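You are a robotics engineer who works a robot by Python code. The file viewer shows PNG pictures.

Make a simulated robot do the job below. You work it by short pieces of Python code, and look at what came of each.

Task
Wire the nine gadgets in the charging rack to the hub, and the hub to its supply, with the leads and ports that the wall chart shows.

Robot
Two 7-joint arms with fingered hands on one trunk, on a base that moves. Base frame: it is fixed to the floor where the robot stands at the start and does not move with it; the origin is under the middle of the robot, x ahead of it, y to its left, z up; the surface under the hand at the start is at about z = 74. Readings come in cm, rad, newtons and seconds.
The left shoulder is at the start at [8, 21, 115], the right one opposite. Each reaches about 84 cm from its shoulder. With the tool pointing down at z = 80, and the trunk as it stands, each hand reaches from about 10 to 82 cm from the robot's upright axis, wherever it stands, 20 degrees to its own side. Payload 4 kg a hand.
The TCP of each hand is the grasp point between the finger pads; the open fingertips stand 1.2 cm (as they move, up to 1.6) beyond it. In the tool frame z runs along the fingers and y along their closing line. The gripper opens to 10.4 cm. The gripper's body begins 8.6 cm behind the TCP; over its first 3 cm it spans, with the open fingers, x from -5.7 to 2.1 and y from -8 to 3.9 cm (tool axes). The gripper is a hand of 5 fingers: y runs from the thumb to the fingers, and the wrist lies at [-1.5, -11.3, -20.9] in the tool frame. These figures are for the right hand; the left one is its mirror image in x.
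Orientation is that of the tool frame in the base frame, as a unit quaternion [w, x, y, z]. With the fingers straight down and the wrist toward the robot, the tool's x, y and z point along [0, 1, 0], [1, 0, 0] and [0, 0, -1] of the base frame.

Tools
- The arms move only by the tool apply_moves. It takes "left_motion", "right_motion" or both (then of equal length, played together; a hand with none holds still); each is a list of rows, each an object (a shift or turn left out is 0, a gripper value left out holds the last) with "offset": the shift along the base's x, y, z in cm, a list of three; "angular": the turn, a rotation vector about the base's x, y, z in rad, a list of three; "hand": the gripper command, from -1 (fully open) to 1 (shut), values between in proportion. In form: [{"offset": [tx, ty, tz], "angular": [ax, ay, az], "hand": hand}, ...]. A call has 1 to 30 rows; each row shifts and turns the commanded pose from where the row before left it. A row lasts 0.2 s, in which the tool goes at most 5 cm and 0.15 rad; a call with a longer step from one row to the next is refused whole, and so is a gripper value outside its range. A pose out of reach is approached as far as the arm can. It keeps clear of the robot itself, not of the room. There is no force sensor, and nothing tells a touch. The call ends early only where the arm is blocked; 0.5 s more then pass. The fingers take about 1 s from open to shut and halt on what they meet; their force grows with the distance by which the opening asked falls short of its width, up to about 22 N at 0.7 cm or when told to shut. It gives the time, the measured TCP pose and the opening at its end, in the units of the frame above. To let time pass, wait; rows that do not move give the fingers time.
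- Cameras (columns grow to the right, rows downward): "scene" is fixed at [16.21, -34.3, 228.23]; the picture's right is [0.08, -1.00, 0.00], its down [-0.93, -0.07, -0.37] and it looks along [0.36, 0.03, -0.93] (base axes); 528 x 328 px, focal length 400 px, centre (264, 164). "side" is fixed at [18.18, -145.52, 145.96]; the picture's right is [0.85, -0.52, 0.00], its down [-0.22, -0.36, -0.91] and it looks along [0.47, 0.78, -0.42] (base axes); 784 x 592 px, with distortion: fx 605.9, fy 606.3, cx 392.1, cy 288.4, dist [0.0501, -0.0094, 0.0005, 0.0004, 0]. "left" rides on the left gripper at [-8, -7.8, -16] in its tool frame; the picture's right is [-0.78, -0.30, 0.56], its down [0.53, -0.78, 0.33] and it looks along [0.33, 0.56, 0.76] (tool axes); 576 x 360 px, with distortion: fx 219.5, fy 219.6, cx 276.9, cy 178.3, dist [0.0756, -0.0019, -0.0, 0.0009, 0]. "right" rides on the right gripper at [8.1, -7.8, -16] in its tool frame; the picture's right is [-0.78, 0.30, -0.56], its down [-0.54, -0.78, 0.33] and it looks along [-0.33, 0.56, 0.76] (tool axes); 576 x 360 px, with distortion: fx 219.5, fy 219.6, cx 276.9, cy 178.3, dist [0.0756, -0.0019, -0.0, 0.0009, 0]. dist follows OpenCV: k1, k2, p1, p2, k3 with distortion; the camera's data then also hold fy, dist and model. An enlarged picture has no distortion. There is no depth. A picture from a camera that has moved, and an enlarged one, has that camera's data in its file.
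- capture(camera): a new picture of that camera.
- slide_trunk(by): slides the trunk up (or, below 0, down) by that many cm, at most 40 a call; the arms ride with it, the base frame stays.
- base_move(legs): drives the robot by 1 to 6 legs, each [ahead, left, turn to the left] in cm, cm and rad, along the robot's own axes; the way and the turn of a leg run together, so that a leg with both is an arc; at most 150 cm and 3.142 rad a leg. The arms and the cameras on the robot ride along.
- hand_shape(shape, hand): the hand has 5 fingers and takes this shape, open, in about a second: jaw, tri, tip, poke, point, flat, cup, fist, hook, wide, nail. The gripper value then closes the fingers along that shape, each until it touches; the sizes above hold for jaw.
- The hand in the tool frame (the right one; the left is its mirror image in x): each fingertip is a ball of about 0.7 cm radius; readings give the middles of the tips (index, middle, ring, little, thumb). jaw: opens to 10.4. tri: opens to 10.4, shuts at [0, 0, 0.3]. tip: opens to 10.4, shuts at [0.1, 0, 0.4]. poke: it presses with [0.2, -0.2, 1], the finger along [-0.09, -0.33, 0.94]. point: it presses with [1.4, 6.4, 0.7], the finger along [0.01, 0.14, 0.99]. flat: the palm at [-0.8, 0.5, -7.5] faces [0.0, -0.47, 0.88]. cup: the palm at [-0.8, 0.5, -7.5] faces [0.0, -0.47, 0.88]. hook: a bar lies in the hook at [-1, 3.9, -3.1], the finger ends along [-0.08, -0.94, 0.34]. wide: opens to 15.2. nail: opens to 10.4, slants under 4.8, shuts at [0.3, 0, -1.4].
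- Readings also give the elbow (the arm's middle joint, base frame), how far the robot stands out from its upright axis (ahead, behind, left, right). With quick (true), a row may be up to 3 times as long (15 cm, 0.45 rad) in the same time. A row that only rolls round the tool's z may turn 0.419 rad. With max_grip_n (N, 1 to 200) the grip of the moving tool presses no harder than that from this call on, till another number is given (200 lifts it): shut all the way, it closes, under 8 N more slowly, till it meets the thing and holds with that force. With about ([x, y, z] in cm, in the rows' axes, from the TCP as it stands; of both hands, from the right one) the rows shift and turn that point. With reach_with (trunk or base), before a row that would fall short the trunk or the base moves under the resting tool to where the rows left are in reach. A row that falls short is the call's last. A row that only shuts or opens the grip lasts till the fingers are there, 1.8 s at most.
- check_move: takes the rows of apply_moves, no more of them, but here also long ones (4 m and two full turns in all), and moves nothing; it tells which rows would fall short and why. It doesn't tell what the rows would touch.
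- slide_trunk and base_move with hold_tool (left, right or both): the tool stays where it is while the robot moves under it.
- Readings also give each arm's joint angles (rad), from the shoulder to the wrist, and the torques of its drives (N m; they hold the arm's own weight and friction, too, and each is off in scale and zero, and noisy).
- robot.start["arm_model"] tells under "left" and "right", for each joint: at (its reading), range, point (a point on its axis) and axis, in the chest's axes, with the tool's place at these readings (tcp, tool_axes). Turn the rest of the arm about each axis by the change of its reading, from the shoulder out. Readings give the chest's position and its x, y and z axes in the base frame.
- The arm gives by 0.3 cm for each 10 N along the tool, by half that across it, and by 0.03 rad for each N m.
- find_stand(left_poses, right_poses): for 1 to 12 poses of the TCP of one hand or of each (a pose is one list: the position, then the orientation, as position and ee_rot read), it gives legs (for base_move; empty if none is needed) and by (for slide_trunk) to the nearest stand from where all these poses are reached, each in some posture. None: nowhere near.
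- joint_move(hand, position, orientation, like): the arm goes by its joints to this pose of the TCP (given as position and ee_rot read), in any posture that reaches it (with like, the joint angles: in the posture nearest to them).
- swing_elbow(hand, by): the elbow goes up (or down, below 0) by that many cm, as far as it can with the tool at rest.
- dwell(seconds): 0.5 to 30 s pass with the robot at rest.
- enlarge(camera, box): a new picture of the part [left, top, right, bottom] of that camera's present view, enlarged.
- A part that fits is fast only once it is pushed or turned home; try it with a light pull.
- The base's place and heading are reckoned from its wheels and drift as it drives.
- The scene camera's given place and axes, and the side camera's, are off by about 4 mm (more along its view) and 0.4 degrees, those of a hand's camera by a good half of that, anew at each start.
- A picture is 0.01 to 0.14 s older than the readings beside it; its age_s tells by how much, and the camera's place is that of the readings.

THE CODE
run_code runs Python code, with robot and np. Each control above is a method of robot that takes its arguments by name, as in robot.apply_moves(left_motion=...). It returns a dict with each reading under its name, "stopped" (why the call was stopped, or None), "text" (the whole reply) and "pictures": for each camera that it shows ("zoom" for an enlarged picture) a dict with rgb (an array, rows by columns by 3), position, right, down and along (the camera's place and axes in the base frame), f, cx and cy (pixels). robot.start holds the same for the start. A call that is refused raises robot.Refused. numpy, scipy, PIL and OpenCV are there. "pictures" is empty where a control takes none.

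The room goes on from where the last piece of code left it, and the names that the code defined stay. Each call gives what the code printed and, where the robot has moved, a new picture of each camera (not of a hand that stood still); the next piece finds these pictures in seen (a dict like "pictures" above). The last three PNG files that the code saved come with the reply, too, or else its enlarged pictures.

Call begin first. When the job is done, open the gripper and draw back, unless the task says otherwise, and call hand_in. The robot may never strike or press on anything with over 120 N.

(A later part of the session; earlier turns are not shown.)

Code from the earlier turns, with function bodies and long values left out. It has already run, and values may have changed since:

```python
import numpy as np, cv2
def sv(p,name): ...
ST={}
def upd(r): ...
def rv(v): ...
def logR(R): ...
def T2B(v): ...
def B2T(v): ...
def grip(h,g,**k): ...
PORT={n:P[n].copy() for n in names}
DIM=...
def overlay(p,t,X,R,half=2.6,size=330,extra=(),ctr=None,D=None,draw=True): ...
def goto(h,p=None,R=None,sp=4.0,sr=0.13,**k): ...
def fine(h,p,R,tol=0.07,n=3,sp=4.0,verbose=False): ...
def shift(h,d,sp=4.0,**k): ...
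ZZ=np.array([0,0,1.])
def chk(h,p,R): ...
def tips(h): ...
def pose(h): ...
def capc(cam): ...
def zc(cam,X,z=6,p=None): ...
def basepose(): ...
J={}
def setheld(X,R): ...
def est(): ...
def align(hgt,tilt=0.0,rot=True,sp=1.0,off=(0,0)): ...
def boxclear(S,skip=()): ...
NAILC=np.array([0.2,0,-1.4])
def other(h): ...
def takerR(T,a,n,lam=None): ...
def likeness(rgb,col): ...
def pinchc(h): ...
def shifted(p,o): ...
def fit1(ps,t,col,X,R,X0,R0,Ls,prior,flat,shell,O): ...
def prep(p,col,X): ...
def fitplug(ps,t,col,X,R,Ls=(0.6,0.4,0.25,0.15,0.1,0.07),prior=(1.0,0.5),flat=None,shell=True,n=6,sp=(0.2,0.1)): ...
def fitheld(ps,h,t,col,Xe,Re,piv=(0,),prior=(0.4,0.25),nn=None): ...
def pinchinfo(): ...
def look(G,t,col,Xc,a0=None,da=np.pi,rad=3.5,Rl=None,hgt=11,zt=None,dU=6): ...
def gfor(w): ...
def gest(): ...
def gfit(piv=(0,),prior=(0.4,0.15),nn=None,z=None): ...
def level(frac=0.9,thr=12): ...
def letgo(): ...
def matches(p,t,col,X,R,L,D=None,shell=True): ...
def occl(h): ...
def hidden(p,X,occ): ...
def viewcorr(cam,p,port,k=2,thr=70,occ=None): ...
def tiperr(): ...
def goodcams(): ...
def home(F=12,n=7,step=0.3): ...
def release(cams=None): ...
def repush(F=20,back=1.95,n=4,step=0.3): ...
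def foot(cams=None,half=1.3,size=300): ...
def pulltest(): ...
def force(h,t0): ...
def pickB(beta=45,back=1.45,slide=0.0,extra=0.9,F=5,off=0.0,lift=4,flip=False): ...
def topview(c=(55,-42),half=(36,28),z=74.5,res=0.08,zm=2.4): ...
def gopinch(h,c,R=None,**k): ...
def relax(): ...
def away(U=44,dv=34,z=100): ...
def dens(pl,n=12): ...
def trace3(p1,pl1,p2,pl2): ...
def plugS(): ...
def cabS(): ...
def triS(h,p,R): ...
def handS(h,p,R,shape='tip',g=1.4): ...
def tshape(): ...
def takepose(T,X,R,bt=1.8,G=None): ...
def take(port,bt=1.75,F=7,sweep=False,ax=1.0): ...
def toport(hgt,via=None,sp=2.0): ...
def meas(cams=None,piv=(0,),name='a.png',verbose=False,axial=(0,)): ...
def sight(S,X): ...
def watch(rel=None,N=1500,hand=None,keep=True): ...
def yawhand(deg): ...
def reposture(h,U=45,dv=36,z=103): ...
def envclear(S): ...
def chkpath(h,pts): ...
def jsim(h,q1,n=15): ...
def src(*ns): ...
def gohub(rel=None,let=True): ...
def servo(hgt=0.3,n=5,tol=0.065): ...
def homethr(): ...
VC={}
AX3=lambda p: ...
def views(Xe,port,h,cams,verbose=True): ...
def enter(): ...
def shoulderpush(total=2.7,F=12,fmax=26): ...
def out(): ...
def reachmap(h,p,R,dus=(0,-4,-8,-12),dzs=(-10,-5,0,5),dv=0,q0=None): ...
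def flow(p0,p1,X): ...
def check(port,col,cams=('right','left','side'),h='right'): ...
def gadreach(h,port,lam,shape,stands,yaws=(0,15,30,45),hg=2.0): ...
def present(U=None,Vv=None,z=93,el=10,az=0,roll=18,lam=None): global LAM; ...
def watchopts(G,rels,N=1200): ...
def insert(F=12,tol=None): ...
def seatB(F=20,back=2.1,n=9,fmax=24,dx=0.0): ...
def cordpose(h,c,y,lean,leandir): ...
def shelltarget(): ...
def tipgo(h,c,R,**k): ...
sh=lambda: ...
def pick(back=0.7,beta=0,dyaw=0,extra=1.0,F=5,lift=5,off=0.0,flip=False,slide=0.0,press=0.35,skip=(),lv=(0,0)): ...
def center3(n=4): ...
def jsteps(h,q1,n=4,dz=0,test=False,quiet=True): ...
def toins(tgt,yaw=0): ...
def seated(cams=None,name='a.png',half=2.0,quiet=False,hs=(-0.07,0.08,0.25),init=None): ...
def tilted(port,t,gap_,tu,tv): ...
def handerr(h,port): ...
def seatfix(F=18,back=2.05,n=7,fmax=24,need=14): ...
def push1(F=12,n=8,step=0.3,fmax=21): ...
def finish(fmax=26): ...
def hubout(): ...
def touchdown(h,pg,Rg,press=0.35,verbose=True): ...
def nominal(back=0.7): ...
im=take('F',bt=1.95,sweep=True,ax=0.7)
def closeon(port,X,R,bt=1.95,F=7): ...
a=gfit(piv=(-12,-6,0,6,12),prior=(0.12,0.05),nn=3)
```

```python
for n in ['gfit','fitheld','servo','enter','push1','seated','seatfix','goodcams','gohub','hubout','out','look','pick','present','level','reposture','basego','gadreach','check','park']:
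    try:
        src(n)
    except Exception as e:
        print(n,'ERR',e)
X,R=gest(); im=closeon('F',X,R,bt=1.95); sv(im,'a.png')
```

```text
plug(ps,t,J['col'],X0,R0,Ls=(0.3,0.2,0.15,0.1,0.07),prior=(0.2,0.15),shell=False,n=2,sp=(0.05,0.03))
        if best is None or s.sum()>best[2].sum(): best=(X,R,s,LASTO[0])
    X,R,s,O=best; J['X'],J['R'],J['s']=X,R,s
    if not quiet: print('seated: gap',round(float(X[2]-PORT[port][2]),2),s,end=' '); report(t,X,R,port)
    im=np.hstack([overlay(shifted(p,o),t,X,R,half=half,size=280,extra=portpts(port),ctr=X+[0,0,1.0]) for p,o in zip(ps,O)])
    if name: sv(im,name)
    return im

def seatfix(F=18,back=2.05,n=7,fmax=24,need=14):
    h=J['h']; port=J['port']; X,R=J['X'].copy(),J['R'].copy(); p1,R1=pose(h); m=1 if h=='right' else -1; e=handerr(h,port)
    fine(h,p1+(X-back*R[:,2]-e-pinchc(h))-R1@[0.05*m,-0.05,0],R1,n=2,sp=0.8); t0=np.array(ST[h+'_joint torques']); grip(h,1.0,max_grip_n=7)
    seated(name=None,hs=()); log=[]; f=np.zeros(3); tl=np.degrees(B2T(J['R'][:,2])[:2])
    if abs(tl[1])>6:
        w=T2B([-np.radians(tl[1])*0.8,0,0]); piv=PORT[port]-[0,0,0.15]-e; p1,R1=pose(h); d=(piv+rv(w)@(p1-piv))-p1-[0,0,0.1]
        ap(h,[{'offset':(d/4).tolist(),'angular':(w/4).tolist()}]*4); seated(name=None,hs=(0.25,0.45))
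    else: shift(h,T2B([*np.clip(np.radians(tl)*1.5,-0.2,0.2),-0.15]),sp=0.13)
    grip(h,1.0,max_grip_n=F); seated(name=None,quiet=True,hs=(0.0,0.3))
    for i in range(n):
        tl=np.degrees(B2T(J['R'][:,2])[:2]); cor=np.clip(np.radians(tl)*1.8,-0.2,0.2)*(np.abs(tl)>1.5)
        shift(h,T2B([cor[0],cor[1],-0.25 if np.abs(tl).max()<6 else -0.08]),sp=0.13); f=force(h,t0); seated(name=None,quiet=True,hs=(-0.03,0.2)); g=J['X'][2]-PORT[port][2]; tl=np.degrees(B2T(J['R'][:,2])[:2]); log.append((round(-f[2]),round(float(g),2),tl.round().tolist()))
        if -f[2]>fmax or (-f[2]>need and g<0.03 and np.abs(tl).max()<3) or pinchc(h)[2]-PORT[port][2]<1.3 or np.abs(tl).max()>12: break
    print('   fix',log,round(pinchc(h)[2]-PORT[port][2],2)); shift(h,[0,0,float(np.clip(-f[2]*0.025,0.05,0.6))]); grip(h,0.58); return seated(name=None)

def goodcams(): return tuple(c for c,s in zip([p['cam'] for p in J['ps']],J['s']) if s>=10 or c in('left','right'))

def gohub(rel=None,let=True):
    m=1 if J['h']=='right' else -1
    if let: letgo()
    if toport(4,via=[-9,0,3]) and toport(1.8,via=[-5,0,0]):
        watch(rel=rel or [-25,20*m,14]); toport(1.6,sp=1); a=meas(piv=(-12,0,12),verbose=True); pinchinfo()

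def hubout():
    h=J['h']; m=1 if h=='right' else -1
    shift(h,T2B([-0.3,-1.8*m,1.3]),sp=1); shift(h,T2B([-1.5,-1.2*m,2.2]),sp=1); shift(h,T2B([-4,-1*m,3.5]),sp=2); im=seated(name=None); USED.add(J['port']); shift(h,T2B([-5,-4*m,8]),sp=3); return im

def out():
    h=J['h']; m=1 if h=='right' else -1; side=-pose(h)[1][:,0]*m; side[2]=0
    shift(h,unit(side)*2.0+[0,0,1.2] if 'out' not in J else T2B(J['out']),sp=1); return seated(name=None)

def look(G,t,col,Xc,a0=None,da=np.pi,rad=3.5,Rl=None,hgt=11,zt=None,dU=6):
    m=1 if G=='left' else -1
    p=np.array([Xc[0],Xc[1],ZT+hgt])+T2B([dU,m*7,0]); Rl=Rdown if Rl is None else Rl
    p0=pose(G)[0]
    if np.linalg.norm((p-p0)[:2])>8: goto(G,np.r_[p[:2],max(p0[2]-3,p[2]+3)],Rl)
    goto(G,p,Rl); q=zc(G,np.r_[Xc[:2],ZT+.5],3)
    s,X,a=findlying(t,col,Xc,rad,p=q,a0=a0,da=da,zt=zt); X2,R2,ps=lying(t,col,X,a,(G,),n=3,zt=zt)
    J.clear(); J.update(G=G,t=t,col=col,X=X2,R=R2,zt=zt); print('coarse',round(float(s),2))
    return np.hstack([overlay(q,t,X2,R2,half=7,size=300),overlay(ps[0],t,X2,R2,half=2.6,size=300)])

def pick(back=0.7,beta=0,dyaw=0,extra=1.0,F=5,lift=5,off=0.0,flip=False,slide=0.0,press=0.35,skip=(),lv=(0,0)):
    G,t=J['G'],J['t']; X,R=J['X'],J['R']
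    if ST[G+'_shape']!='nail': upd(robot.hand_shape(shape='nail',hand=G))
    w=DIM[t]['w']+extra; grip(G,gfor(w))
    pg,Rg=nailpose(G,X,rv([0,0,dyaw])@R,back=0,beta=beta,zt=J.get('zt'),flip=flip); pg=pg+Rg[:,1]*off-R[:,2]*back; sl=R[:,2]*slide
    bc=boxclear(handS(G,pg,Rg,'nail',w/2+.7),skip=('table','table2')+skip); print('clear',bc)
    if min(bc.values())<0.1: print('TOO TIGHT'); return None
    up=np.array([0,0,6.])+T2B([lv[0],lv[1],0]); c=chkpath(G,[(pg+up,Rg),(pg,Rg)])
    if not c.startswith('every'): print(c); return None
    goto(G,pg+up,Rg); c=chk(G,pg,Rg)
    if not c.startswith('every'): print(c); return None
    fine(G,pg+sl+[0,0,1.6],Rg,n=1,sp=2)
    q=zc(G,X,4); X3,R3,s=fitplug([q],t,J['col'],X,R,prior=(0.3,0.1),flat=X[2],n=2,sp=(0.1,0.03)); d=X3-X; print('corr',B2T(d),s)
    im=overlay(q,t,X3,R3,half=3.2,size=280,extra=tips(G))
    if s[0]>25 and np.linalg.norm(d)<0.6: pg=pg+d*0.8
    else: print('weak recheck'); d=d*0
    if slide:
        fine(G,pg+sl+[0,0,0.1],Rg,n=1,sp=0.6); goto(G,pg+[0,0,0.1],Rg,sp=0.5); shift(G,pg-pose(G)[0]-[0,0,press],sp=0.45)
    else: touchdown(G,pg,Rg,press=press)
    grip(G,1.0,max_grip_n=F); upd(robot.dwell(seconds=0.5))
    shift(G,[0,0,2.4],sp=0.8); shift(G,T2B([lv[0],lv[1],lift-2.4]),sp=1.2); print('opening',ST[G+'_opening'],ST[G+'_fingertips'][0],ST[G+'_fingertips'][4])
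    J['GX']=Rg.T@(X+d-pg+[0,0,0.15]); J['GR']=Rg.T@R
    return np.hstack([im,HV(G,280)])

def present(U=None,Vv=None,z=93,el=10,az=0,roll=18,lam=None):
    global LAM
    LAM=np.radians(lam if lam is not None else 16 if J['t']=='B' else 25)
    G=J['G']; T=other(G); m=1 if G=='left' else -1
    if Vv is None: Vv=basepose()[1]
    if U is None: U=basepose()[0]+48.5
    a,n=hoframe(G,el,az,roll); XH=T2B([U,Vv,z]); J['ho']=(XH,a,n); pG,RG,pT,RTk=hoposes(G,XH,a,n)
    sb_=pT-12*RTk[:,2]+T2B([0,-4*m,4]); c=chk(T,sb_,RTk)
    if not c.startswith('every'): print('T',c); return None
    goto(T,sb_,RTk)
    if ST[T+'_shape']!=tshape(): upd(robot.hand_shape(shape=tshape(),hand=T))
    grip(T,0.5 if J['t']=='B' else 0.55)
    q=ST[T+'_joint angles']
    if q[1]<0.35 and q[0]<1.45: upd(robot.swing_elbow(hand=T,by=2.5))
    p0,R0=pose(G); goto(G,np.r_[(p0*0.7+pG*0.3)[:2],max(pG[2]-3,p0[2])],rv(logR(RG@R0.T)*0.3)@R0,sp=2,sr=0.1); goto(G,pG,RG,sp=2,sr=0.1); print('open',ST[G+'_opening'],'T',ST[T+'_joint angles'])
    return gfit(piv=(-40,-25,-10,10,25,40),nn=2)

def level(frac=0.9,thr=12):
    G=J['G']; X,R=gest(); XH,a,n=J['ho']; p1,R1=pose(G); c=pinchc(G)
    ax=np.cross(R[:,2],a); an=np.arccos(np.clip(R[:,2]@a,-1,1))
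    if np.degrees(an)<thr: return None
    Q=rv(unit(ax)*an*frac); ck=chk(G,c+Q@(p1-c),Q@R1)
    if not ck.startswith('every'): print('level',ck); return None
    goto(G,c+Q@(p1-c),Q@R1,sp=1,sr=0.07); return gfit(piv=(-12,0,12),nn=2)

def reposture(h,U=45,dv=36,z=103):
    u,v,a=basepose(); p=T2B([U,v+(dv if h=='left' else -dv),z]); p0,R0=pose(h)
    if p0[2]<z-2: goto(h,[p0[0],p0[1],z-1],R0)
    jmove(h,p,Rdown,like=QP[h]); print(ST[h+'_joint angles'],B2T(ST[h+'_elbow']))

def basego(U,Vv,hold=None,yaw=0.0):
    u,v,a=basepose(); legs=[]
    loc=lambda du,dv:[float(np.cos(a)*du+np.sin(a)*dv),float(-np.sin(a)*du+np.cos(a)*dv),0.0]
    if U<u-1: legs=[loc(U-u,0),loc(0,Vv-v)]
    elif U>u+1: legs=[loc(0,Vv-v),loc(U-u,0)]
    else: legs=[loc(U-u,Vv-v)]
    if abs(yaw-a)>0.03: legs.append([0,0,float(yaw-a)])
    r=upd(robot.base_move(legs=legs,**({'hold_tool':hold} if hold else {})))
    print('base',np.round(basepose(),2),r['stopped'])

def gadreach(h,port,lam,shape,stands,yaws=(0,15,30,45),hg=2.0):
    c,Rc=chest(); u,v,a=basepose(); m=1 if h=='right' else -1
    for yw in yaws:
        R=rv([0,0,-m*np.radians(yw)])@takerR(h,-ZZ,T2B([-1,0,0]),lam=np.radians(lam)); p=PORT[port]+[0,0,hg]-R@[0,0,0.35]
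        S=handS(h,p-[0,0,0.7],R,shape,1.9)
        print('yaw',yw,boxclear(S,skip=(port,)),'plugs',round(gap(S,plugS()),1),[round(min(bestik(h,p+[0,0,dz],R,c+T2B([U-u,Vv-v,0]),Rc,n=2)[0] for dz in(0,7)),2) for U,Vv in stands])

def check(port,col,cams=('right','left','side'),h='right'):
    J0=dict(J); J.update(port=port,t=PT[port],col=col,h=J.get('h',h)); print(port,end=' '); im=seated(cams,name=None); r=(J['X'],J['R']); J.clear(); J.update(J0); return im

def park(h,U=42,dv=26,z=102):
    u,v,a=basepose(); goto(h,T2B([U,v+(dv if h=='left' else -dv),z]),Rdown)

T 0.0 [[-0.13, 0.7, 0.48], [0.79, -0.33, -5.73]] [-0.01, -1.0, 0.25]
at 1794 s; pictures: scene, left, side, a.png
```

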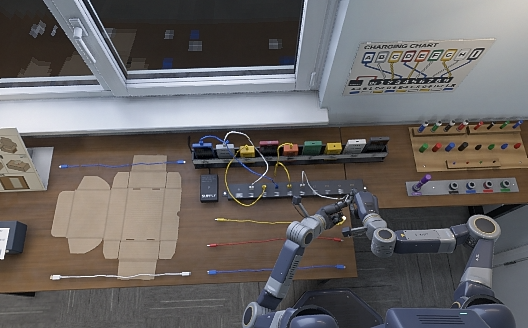

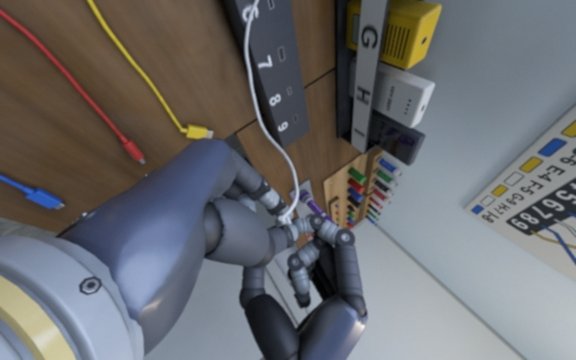

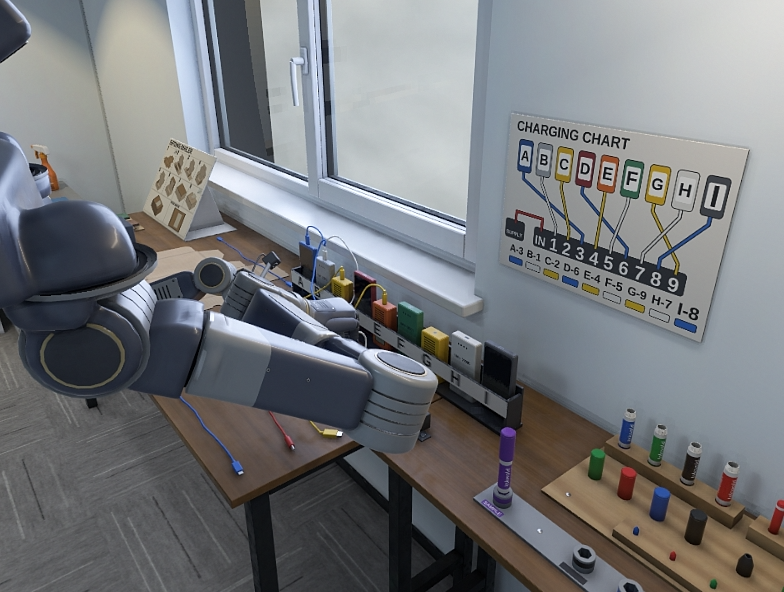

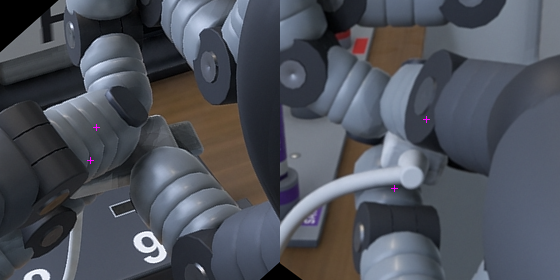

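```python
print(DIM, ST['right_opening'], ST['left_opening'], ST['left_fingertips'])
X,R=est()
ims=[overlay(zc(c,X,4),J['t'],X,R,half=3,size=400,extra=tips('left'),draw=d) for c,d in(('right',True),('left',True),('scene',False))]
sv(np.hstack(ims),'a.png')
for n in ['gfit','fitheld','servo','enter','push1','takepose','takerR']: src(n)
```

```text
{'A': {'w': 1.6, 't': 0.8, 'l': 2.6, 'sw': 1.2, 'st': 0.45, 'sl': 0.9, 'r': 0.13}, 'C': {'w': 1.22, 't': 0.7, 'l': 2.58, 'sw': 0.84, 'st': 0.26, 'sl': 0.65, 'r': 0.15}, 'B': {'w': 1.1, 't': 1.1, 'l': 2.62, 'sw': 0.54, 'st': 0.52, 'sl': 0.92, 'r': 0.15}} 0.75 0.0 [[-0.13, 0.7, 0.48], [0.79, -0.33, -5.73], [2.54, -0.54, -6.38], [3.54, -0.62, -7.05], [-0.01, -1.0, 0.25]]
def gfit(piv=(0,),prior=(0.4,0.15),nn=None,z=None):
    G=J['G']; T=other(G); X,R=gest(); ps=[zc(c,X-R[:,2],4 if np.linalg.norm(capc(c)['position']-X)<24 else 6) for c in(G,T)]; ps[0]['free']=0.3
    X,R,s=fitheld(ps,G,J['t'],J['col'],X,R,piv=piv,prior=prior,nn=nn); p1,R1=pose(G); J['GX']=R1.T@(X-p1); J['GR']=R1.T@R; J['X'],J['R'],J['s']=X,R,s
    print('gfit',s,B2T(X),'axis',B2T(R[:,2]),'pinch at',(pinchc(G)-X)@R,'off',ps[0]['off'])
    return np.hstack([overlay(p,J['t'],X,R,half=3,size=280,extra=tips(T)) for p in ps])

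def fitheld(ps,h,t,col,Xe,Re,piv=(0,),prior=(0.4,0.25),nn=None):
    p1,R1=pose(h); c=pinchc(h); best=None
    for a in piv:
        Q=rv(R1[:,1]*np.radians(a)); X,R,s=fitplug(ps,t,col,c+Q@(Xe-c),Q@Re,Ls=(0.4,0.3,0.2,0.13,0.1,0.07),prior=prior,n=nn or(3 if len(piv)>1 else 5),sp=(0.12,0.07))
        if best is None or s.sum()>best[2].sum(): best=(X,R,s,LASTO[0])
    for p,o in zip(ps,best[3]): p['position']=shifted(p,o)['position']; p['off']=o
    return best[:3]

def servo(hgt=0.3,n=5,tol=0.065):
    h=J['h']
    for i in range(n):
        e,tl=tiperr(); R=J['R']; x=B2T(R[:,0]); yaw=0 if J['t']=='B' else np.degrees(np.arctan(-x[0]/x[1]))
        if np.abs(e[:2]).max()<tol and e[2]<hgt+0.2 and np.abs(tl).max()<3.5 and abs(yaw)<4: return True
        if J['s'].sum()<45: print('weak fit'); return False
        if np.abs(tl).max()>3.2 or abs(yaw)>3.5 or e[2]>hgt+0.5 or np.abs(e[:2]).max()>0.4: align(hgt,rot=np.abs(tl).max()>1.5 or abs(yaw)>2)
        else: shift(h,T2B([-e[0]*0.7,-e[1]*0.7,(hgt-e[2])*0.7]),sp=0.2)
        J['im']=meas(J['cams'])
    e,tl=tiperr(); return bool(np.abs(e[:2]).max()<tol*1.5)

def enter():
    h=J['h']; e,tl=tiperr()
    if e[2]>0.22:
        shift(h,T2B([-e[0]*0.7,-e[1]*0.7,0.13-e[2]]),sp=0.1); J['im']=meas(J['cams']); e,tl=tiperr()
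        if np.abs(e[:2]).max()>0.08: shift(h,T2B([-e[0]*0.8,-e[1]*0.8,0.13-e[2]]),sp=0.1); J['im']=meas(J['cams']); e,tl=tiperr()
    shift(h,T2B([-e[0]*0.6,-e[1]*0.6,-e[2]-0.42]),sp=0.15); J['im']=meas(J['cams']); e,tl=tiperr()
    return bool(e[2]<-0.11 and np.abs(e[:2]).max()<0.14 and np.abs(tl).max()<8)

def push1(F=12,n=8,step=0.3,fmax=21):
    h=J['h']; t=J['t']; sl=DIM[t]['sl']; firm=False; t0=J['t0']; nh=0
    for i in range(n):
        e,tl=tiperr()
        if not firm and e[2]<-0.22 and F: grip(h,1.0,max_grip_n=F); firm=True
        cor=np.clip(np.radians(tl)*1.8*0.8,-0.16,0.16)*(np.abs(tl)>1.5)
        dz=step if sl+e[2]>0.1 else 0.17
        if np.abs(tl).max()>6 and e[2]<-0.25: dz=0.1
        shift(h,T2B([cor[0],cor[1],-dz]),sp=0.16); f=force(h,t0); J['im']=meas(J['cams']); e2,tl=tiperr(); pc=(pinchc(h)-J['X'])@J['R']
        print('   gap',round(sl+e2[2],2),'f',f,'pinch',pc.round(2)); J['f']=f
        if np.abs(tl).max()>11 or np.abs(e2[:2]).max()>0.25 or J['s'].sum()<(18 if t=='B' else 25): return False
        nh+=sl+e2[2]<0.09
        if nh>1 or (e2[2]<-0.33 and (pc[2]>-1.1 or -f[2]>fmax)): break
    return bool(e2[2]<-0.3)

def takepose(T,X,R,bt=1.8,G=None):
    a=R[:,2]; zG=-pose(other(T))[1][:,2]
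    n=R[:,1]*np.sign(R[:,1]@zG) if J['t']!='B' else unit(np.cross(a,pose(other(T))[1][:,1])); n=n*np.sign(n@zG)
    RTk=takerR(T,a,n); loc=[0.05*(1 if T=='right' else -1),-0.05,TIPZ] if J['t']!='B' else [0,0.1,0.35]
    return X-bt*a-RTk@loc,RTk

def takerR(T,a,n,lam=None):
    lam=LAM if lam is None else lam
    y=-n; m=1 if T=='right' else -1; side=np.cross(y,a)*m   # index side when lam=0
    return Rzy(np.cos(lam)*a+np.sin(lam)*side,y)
at 1794 s; pictures: a.png
```

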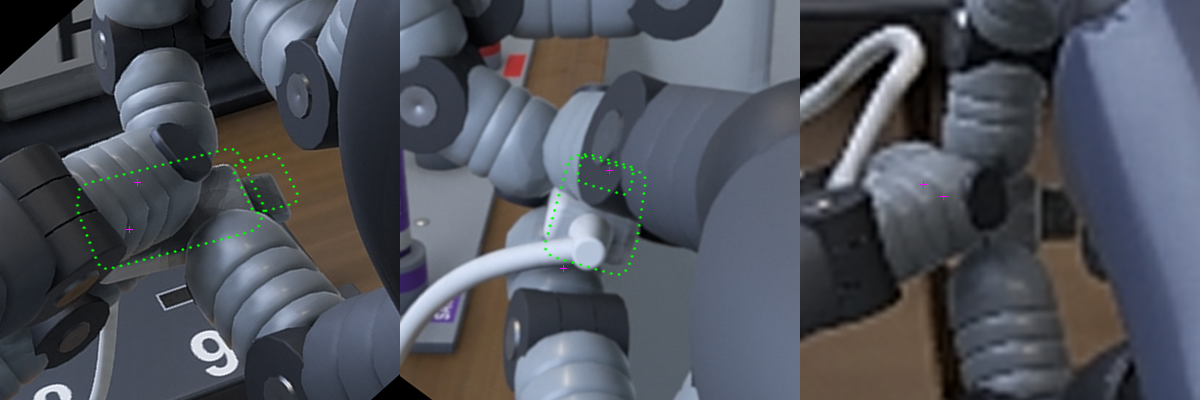

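```python
letgo(); VC.clear()
print(ST['left_joint angles'],ST['right_joint angles'],B2T(pose('right')[0]),B2T(pose('left')[0]),basepose(),B2T(PORT['F']))
X,R=est()
ims=[overlay(zc(c,X,4),J['t'],X,R,half=3,size=400,extra=tips('left'),draw=d) for c,d in(('right',True),('left',True),('scene',False))]
sv(np.hstack(ims),'a.png')
gadreach('left','F',25,'tip',[(1,-69)])
```

```text
T open 0.0
[1.105, 0.464, -1.464, 1.852, 1.014, -0.979, 2.215] [0.953, 1.3, -1.792, 2.185, 0.283, -1.223, 1.562] [ 49.49 -80.7   95.38] [ 49.74 -67.32  93.15] (np.float64(1.1522462592904716), np.float64(-69.12352059114919), np.float64(0.02133083830641898)) [ 75.1  -57.93  88.13]
yaw 0 {'rackback': 4.05, 'E': 5.3, 'sill': 5.56, 'G': 6.18} plugs 3.0 [0.58]
yaw 15 {'rackback': 4.05, 'E': 5.28, 'G': 5.79, 'sill': 5.93} plugs 2.6 [0.76]
yaw 30 {'rackback': 4.05, 'E': 5.27, 'G': 5.42, 'sill': 6.53} plugs 2.9 [0.78]
yaw 45 {'rackback': 4.05, 'G': 5.11, 'E': 5.19, 'rack': 6.75} plugs 3.5 [0.73]
at 1800 s; pictures: scene, right, side, a.png
```

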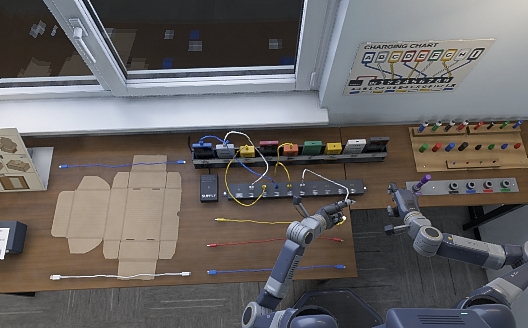

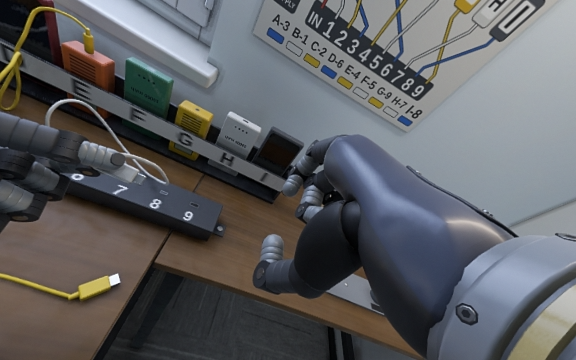

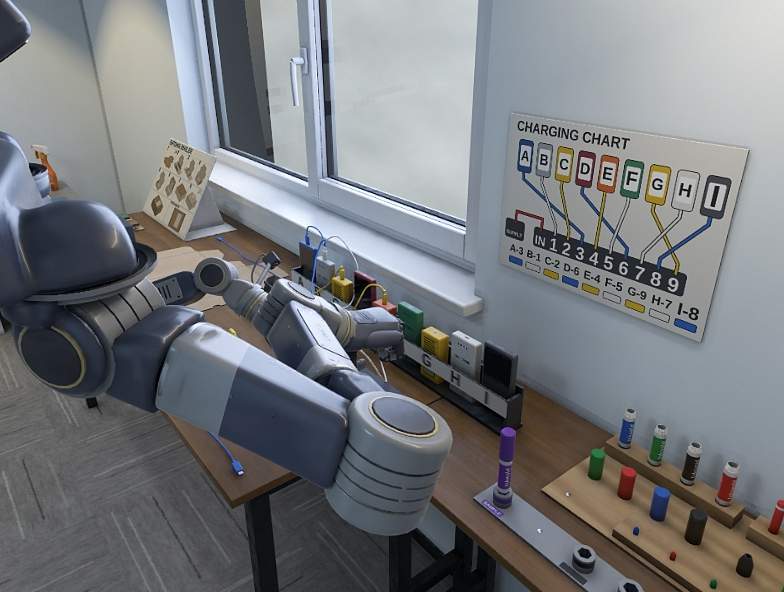

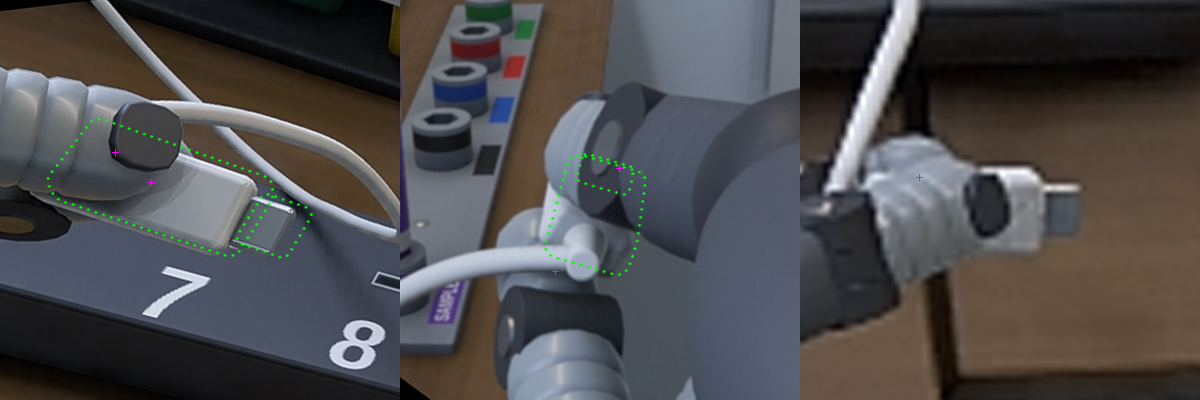

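```python
Xe,Re=est(); ps=[zc(c,Xe,4 if c!='scene' else 6) for c in('left','right','scene')]
X,R,s=fitheld(ps,'left','C',J['col'],Xe,Re,piv=(-8,0,8)); print(s,(pinchc('left')-X)@R,np.linalg.norm(X-Xe)); 
if s.sum()>50: setheld(X,R)
sv(np.hstack([overlay(p,'C',X,R,half=3,size=300) for p in ps]),'a.png')
shift('right',T2B([-7,-5,5]),sp=3)
J['yaw']=0
Ri=takerR('left',-ZZ,T2B([-1,0,0])); p0,R0=pose('left'); tg=T2B([57,-59,98]); mid=(p0+tg)/2+[0,0,1]; Rm=rv(logR(Ri@R0.T)/2)@R0
print(np.degrees(np.linalg.norm(logR(Ri@R0.T))),chkpath('left',[(mid,Rm),(tg,Ri)]))
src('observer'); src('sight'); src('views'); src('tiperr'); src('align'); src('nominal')
```

```text
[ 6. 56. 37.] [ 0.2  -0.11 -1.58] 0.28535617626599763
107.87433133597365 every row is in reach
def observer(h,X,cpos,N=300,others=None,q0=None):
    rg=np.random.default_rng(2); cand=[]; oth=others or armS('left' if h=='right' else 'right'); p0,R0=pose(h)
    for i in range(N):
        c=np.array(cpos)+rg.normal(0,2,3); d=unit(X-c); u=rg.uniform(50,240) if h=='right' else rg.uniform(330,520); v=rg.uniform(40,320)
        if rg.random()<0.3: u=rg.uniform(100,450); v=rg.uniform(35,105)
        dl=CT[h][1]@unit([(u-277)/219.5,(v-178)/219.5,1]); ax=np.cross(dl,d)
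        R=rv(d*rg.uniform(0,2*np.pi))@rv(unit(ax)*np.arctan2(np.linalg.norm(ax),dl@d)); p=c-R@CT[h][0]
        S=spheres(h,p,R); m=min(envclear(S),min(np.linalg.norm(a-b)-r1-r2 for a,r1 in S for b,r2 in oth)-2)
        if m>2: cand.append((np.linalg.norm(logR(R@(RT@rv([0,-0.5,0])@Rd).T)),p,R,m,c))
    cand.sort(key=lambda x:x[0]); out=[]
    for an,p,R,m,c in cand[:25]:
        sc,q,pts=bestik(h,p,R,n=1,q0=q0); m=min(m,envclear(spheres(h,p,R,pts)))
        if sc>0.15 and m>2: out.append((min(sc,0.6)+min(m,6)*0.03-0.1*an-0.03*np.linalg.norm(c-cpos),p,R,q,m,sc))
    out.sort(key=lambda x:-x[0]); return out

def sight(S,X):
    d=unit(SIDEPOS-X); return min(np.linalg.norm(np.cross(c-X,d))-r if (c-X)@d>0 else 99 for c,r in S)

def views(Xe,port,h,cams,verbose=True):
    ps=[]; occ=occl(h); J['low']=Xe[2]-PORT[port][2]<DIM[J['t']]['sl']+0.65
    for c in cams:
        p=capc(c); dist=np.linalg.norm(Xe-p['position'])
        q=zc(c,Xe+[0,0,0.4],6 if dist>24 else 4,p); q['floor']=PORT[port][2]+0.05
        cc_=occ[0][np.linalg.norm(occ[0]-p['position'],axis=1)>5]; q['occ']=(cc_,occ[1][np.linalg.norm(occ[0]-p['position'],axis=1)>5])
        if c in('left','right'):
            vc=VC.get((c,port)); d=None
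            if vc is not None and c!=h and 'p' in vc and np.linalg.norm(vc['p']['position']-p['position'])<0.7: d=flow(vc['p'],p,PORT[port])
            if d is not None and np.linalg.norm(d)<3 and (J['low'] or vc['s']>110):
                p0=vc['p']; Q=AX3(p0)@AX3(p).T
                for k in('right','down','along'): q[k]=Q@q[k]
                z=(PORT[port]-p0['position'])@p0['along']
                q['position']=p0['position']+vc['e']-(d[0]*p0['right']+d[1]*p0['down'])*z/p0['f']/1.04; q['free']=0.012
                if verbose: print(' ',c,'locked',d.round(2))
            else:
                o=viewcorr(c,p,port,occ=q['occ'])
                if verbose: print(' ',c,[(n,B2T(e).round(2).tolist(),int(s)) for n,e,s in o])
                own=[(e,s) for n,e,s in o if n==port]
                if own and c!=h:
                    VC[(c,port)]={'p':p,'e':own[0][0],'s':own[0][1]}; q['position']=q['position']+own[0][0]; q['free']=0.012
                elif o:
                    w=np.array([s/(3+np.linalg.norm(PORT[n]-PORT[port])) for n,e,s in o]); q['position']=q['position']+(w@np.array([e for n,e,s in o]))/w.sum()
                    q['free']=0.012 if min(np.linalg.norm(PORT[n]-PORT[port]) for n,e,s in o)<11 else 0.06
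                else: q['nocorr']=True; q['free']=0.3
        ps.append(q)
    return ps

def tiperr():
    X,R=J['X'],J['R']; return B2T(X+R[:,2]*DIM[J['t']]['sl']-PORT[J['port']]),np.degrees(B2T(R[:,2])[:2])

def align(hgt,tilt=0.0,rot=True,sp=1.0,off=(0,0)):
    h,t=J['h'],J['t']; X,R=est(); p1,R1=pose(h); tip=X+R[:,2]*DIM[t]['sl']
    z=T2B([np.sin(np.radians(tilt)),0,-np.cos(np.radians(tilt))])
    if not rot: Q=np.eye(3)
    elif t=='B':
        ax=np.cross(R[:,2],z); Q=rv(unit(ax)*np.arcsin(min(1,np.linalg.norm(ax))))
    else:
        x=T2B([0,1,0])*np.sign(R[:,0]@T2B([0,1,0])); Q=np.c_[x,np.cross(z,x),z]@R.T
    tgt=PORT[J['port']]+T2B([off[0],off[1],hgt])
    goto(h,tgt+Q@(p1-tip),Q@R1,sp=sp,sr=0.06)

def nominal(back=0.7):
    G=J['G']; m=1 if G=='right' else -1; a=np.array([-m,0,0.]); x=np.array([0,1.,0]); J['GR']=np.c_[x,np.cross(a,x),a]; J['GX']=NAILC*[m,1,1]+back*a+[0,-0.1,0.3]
at 1801 s; pictures: scene, right, side, a.png
```

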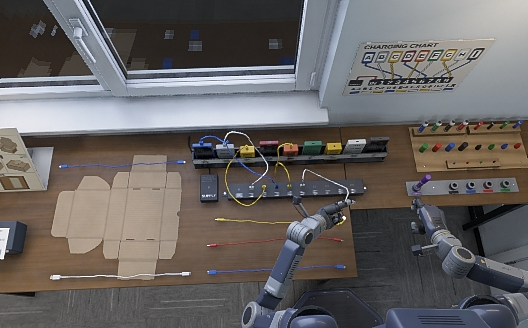

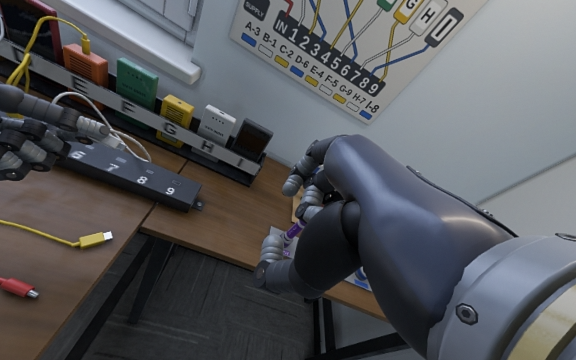

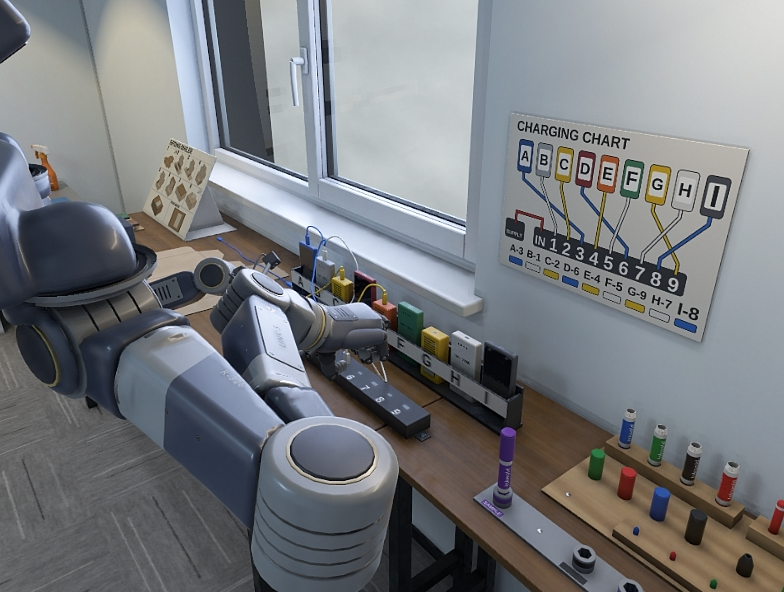

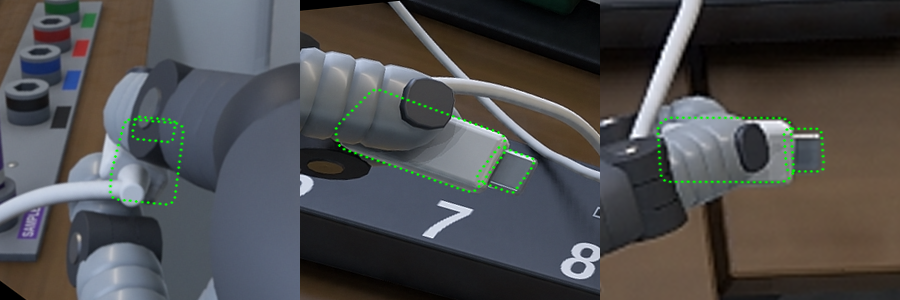

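```python
goto('left',mid,Rm,sp=2,sr=0.1); goto('left',tg,Ri,sp=2,sr=0.1); print(ST['left_joint angles'],B2T(ST['left_elbow']))
print(toport(7,via=[-8,0,0]),toport(3))
print(ST['left_joint angles'],B2T(ST['left_elbow']))
obs=watchopts('right',[[-30,-8,9],[-26,-16,14],[-16,-26,8],[-10,-28,6]])
```

```text
[0.791, 1.295, -1.395, 1.689, 1.063, -1.049, 1.016] [ 27.86 -25.54 109.88]
True True
[0.265, 1.335, -1.161, 0.536, 1.529, -0.888, -0.007] [ 36.56 -38.33 110.84]
[-30, -8, 9] 25 sight 3.5 tcp [ 53.75 -77.43  93.7 ] [ 0.48  0.39 -1.41  1.82 -0.95 -1.43  1.21] clear 3.2
[-26, -16, 14] 25 sight 1.7 tcp [ 67.63 -73.31 105.47] [ 0.63  1.08 -1.49  1.63 -0.41 -0.68  1.25] clear 7.0
[-16, -26, 8] 25 sight 5.4 tcp [ 75.1  -78.94 102.12] [ 0.52  0.9  -0.89  0.99 -0.82  0.61  0.68] clear 3.1
[-10, -28, 6] 6 sight -1.8 tcp [ 66.25 -68.31 104.31] [ 0.57  1.41 -2.02  1.3  -2.04 -0.58  1.1 ] clear 2.7
at 1811 s; pictures: scene, left, side
```

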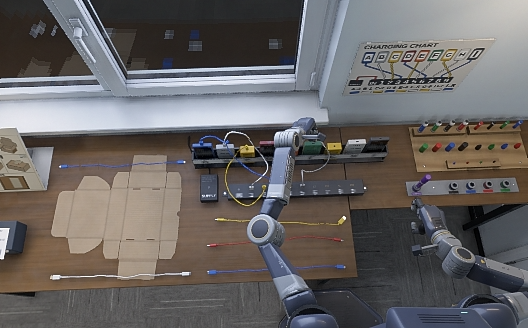

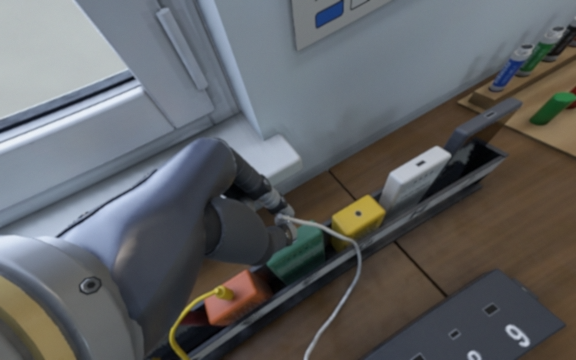

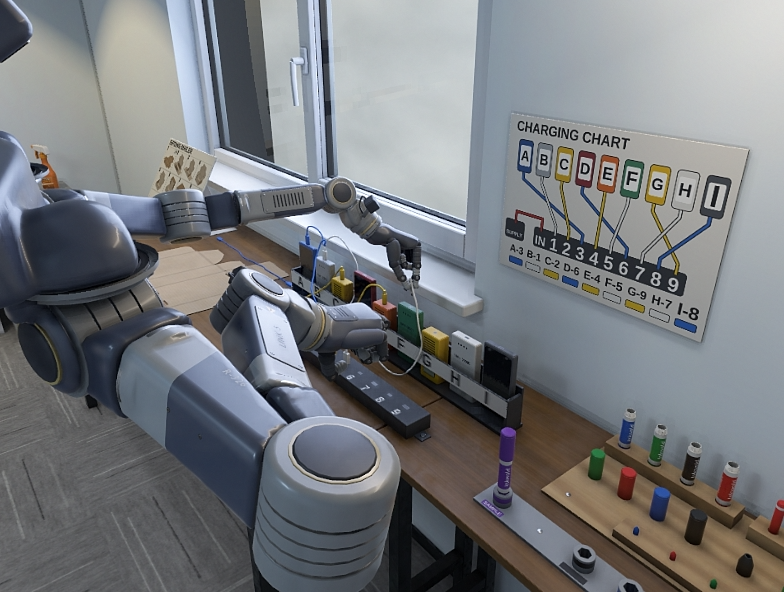

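```python
def gowatch(G,o,via=(-3,0,2)):
    p0,R0=pose(G); mid=(p0+o[1])/2+T2B(via); Rm=rv(logR(o[2]@R0.T)/2)@R0
    c=chkpath(G,[(mid,Rm),(o[1],o[2])]); print(c)
    if c.startswith('every'): goto(G,mid,Rm); goto(G,o[1],o[2]); print('cam',B2T(capc(G)['position']-PORT[J['port']]),ST[G+'_joint angles']); return True
    return False
if gowatch('right',obs[0]):
    toport(2.0,sp=1); J['cams']=('left','right','side','scene'); meas(piv=(-12,0,12),verbose=True); pinchinfo()
```

```text
every row is in reach
cam [-34.43  -6.87  11.43] [0.37, 1.164, -1.974, 1.836, -0.253, -1.887, 1.848]
  left [('G', [-0.13, -0.02, -0.03], 136), ('H', [-0.16, -0.07, -0.0], 138), ('8', [-0.2, -0.0, 0.04], 170)]
  right [('F', [0.01, 0.03, 0.05], 138), ('G', [0.01, 0.04, 0.01], 143), ('H', [0.01, 0.01, 0.02], 143)]
[15. 66. 36.  0.] [] lean 24.6 tip-port [-0.08 -0.24  2.04] tilt(U,V) [ 3.4 -2.5] yaw -30.2
tips tool [-0.25, 0.76, 0.48] [0.16, -1.02, 0.3] in plug [ 0.22 -0.98 -1.54] [ 0.38  0.85 -1.62]
at 1815 s; pictures: scene, right, left, side, a.png
```

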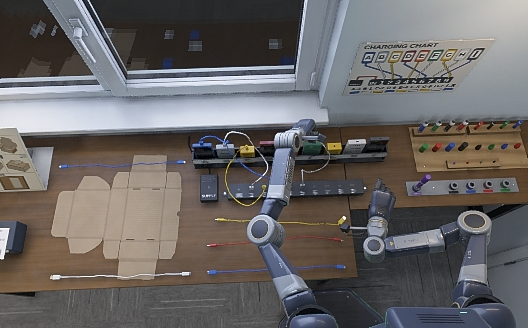

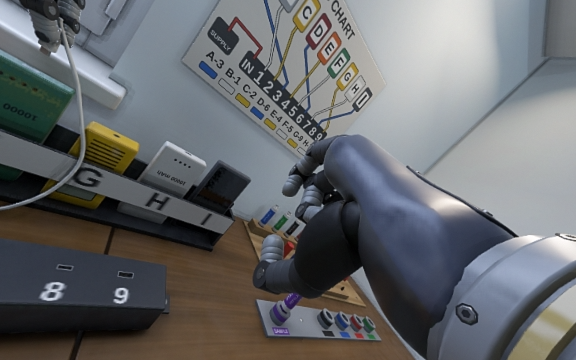

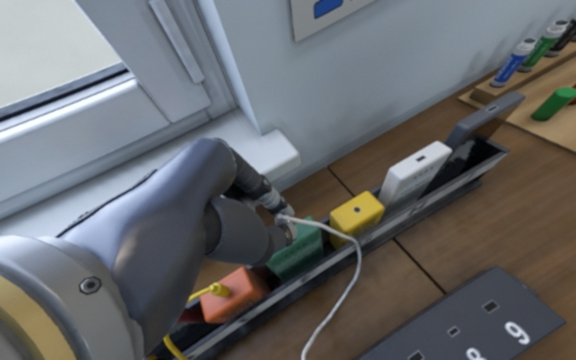

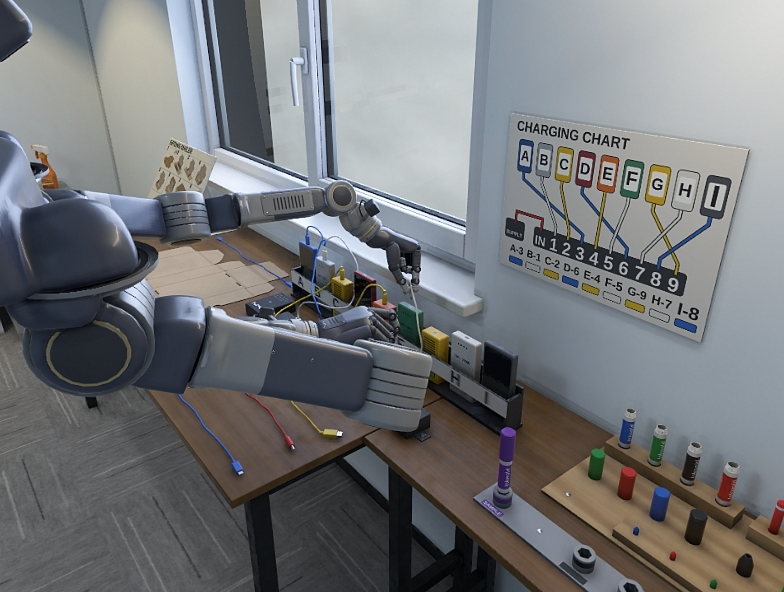

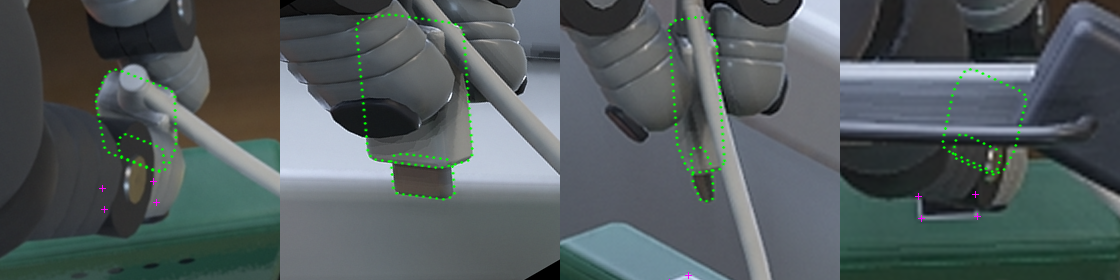

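```python
p1,R1=pose('left'); print('tool y',B2T(R1[:,1]),'z',B2T(R1[:,2]),'plug x',B2T(J['R'][:,0]),'y',B2T(J['R'][:,1]))
X,R=est(); z=-ZZ; x=T2B([0,1,0])*np.sign(R[:,0]@T2B([0,1,0])); Q=np.c_[x,np.cross(z,x),z]@R.T; tip=X+R[:,2]*0.65
pn=PORT['F']+[0,0,1.5]+Q@(p1-tip); print(chk('left',pn,Q@R1), boxclear(handS('left',pn,Q@R1,'tip',0.9),skip=('F',)), np.degrees(logR(Q)))
```

```text
tool y [ 0.98 -0.19  0.03] z [-0.06 -0.41 -0.91] plug x [-0.5  -0.86  0.01] y [-0.86  0.5  -0.07]
every row is in reach {'rackback': 6.45, 'G': 7.48, 'E': 7.74, 'sill': 8.16} [ 1.04  4.15 30.16]
at 1815 s; pictures: scene, side
```

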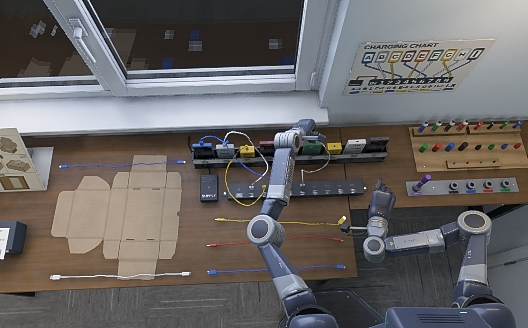

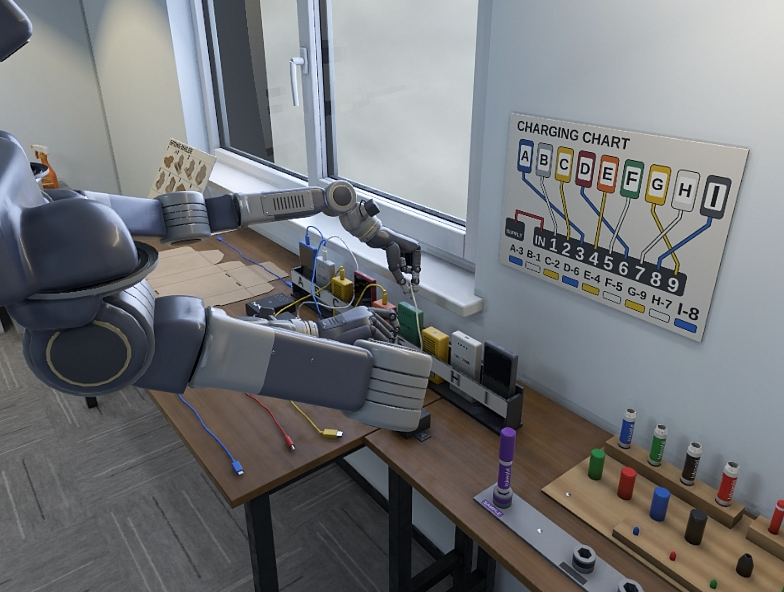

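```python
align(1.3); J['cams']=('left','right','side','scene'); meas(piv=(-6,0,6),verbose=True); pinchinfo(); print(ST['left_joint angles'],B2T(pose('left')[1][:,1]))
```

```text
left [('G', [-0.24, 0.07, -0.07], 143), ('H', [-0.26, 0.06, -0.11], 136)]
  right locked [-0.1  -0.11]
[14. 56. 45.  0.] [] lean 23.1 tip-port [ 0.12 -0.    1.33] tilt(U,V) [ 0.6 -0.6] yaw -1.3
tips tool [-0.25, 0.76, 0.48] [0.16, -1.02, 0.3] in plug [ 0.29 -1.04 -1.56] [ 0.5   0.78 -1.65]
[0.298, 1.379, -1.466, 0.805, 1.077, -0.843, 1.075] [ 0.94  0.33 -0.04]
at 1817 s; pictures: scene, left, side, a.png
```

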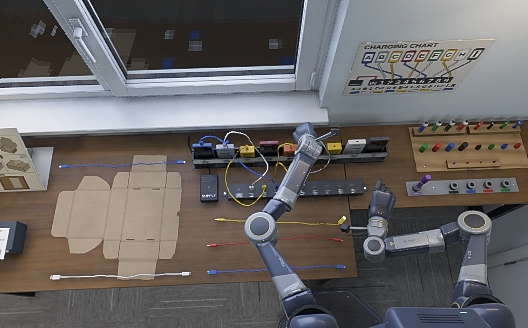

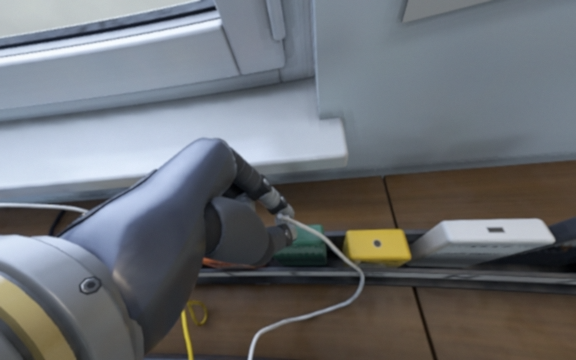

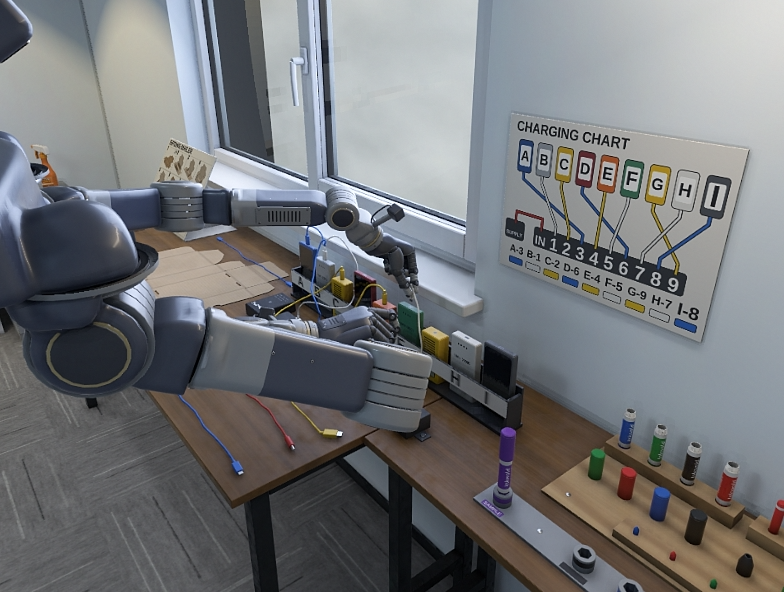

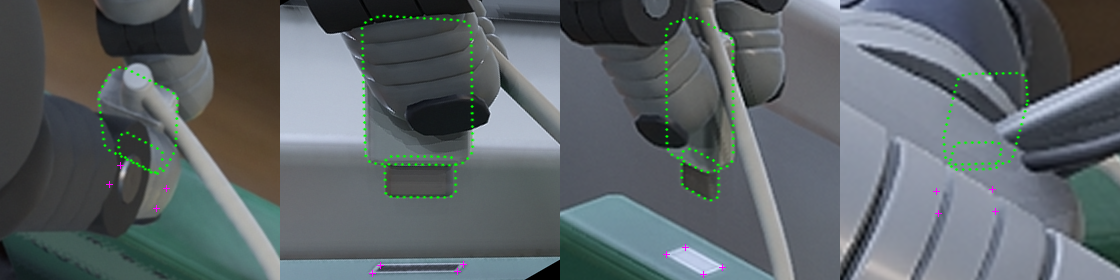

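```python
ok=insert(F=12)
```

```text
[14. 49. 45.] [] lean 23.0 tip-port [-0.08 -0.03  0.27] tilt(U,V) [-0.8 -0.9] yaw -3.8
[14. 52. 48.] [] lean 22.3 tip-port [-0.03  0.05  0.24] tilt(U,V) [-0.2  0.2] yaw 0.1
[13. 59. 49.] [] lean 22.3 tip-port [-0.06  0.05  0.18] tilt(U,V) [-0.5  0.4] yaw 2.5
[12. 34. 30.] [] lean 22.3 tip-port [ 0.    0.02 -0.12] tilt(U,V) [0.7 2.9] yaw 4.1
[15. 33. 24.] [] lean 22.8 tip-port [ 0.01  0.02 -0.15] tilt(U,V) [3.1 5.9] yaw 3.9
   gap 0.5 f [-2.4  1.3 -6.9] pinch [ 0.35 -0.08 -1.64]
[14. 26. 21.] [] lean 22.6 tip-port [ 0.09  0.05 -0.25] tilt(U,V) [1.4 6.2] yaw 3.0
   gap 0.4 f [  0.5   1.3 -10. ] pinch [ 0.27 -0.21 -1.5 ]
[13. 25. 16.] [] lean 22.7 tip-port [ 0.07  0.06 -0.3 ] tilt(U,V) [5.9 6.6] yaw 1.3
   gap 0.35 f [-2.8  4.  -8.1] pinch [ 0.33 -0.42 -1.41]
[13. 25. 18.] [] lean 23.0 tip-port [-0.    0.02 -0.32] tilt(U,V) [2.  0.3] yaw -2.2
   gap 0.33 f [  0.    3.2 -10.8] pinch [ 0.26 -0.43 -1.43]
[14. 11. 16.] [] lean 22.9 tip-port [ 0.2   0.09 -0.64] tilt(U,V) [4.9 0.9] yaw 2.7
   gap 0.01 f [-2.7  3.8 -9.5] pinch [ 0.25 -0.44 -1.35]
[13. 13. 16.] [] lean 22.9 tip-port [ 0.34  0.09 -0.67] tilt(U,V) [6.5 1. ] yaw 3.4
   gap -0.02 f [  2.3   3.  -12.6] pinch [ 0.23 -0.41 -1.36]
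insert False
at 1826 s; pictures: scene, left, side, a.png
```

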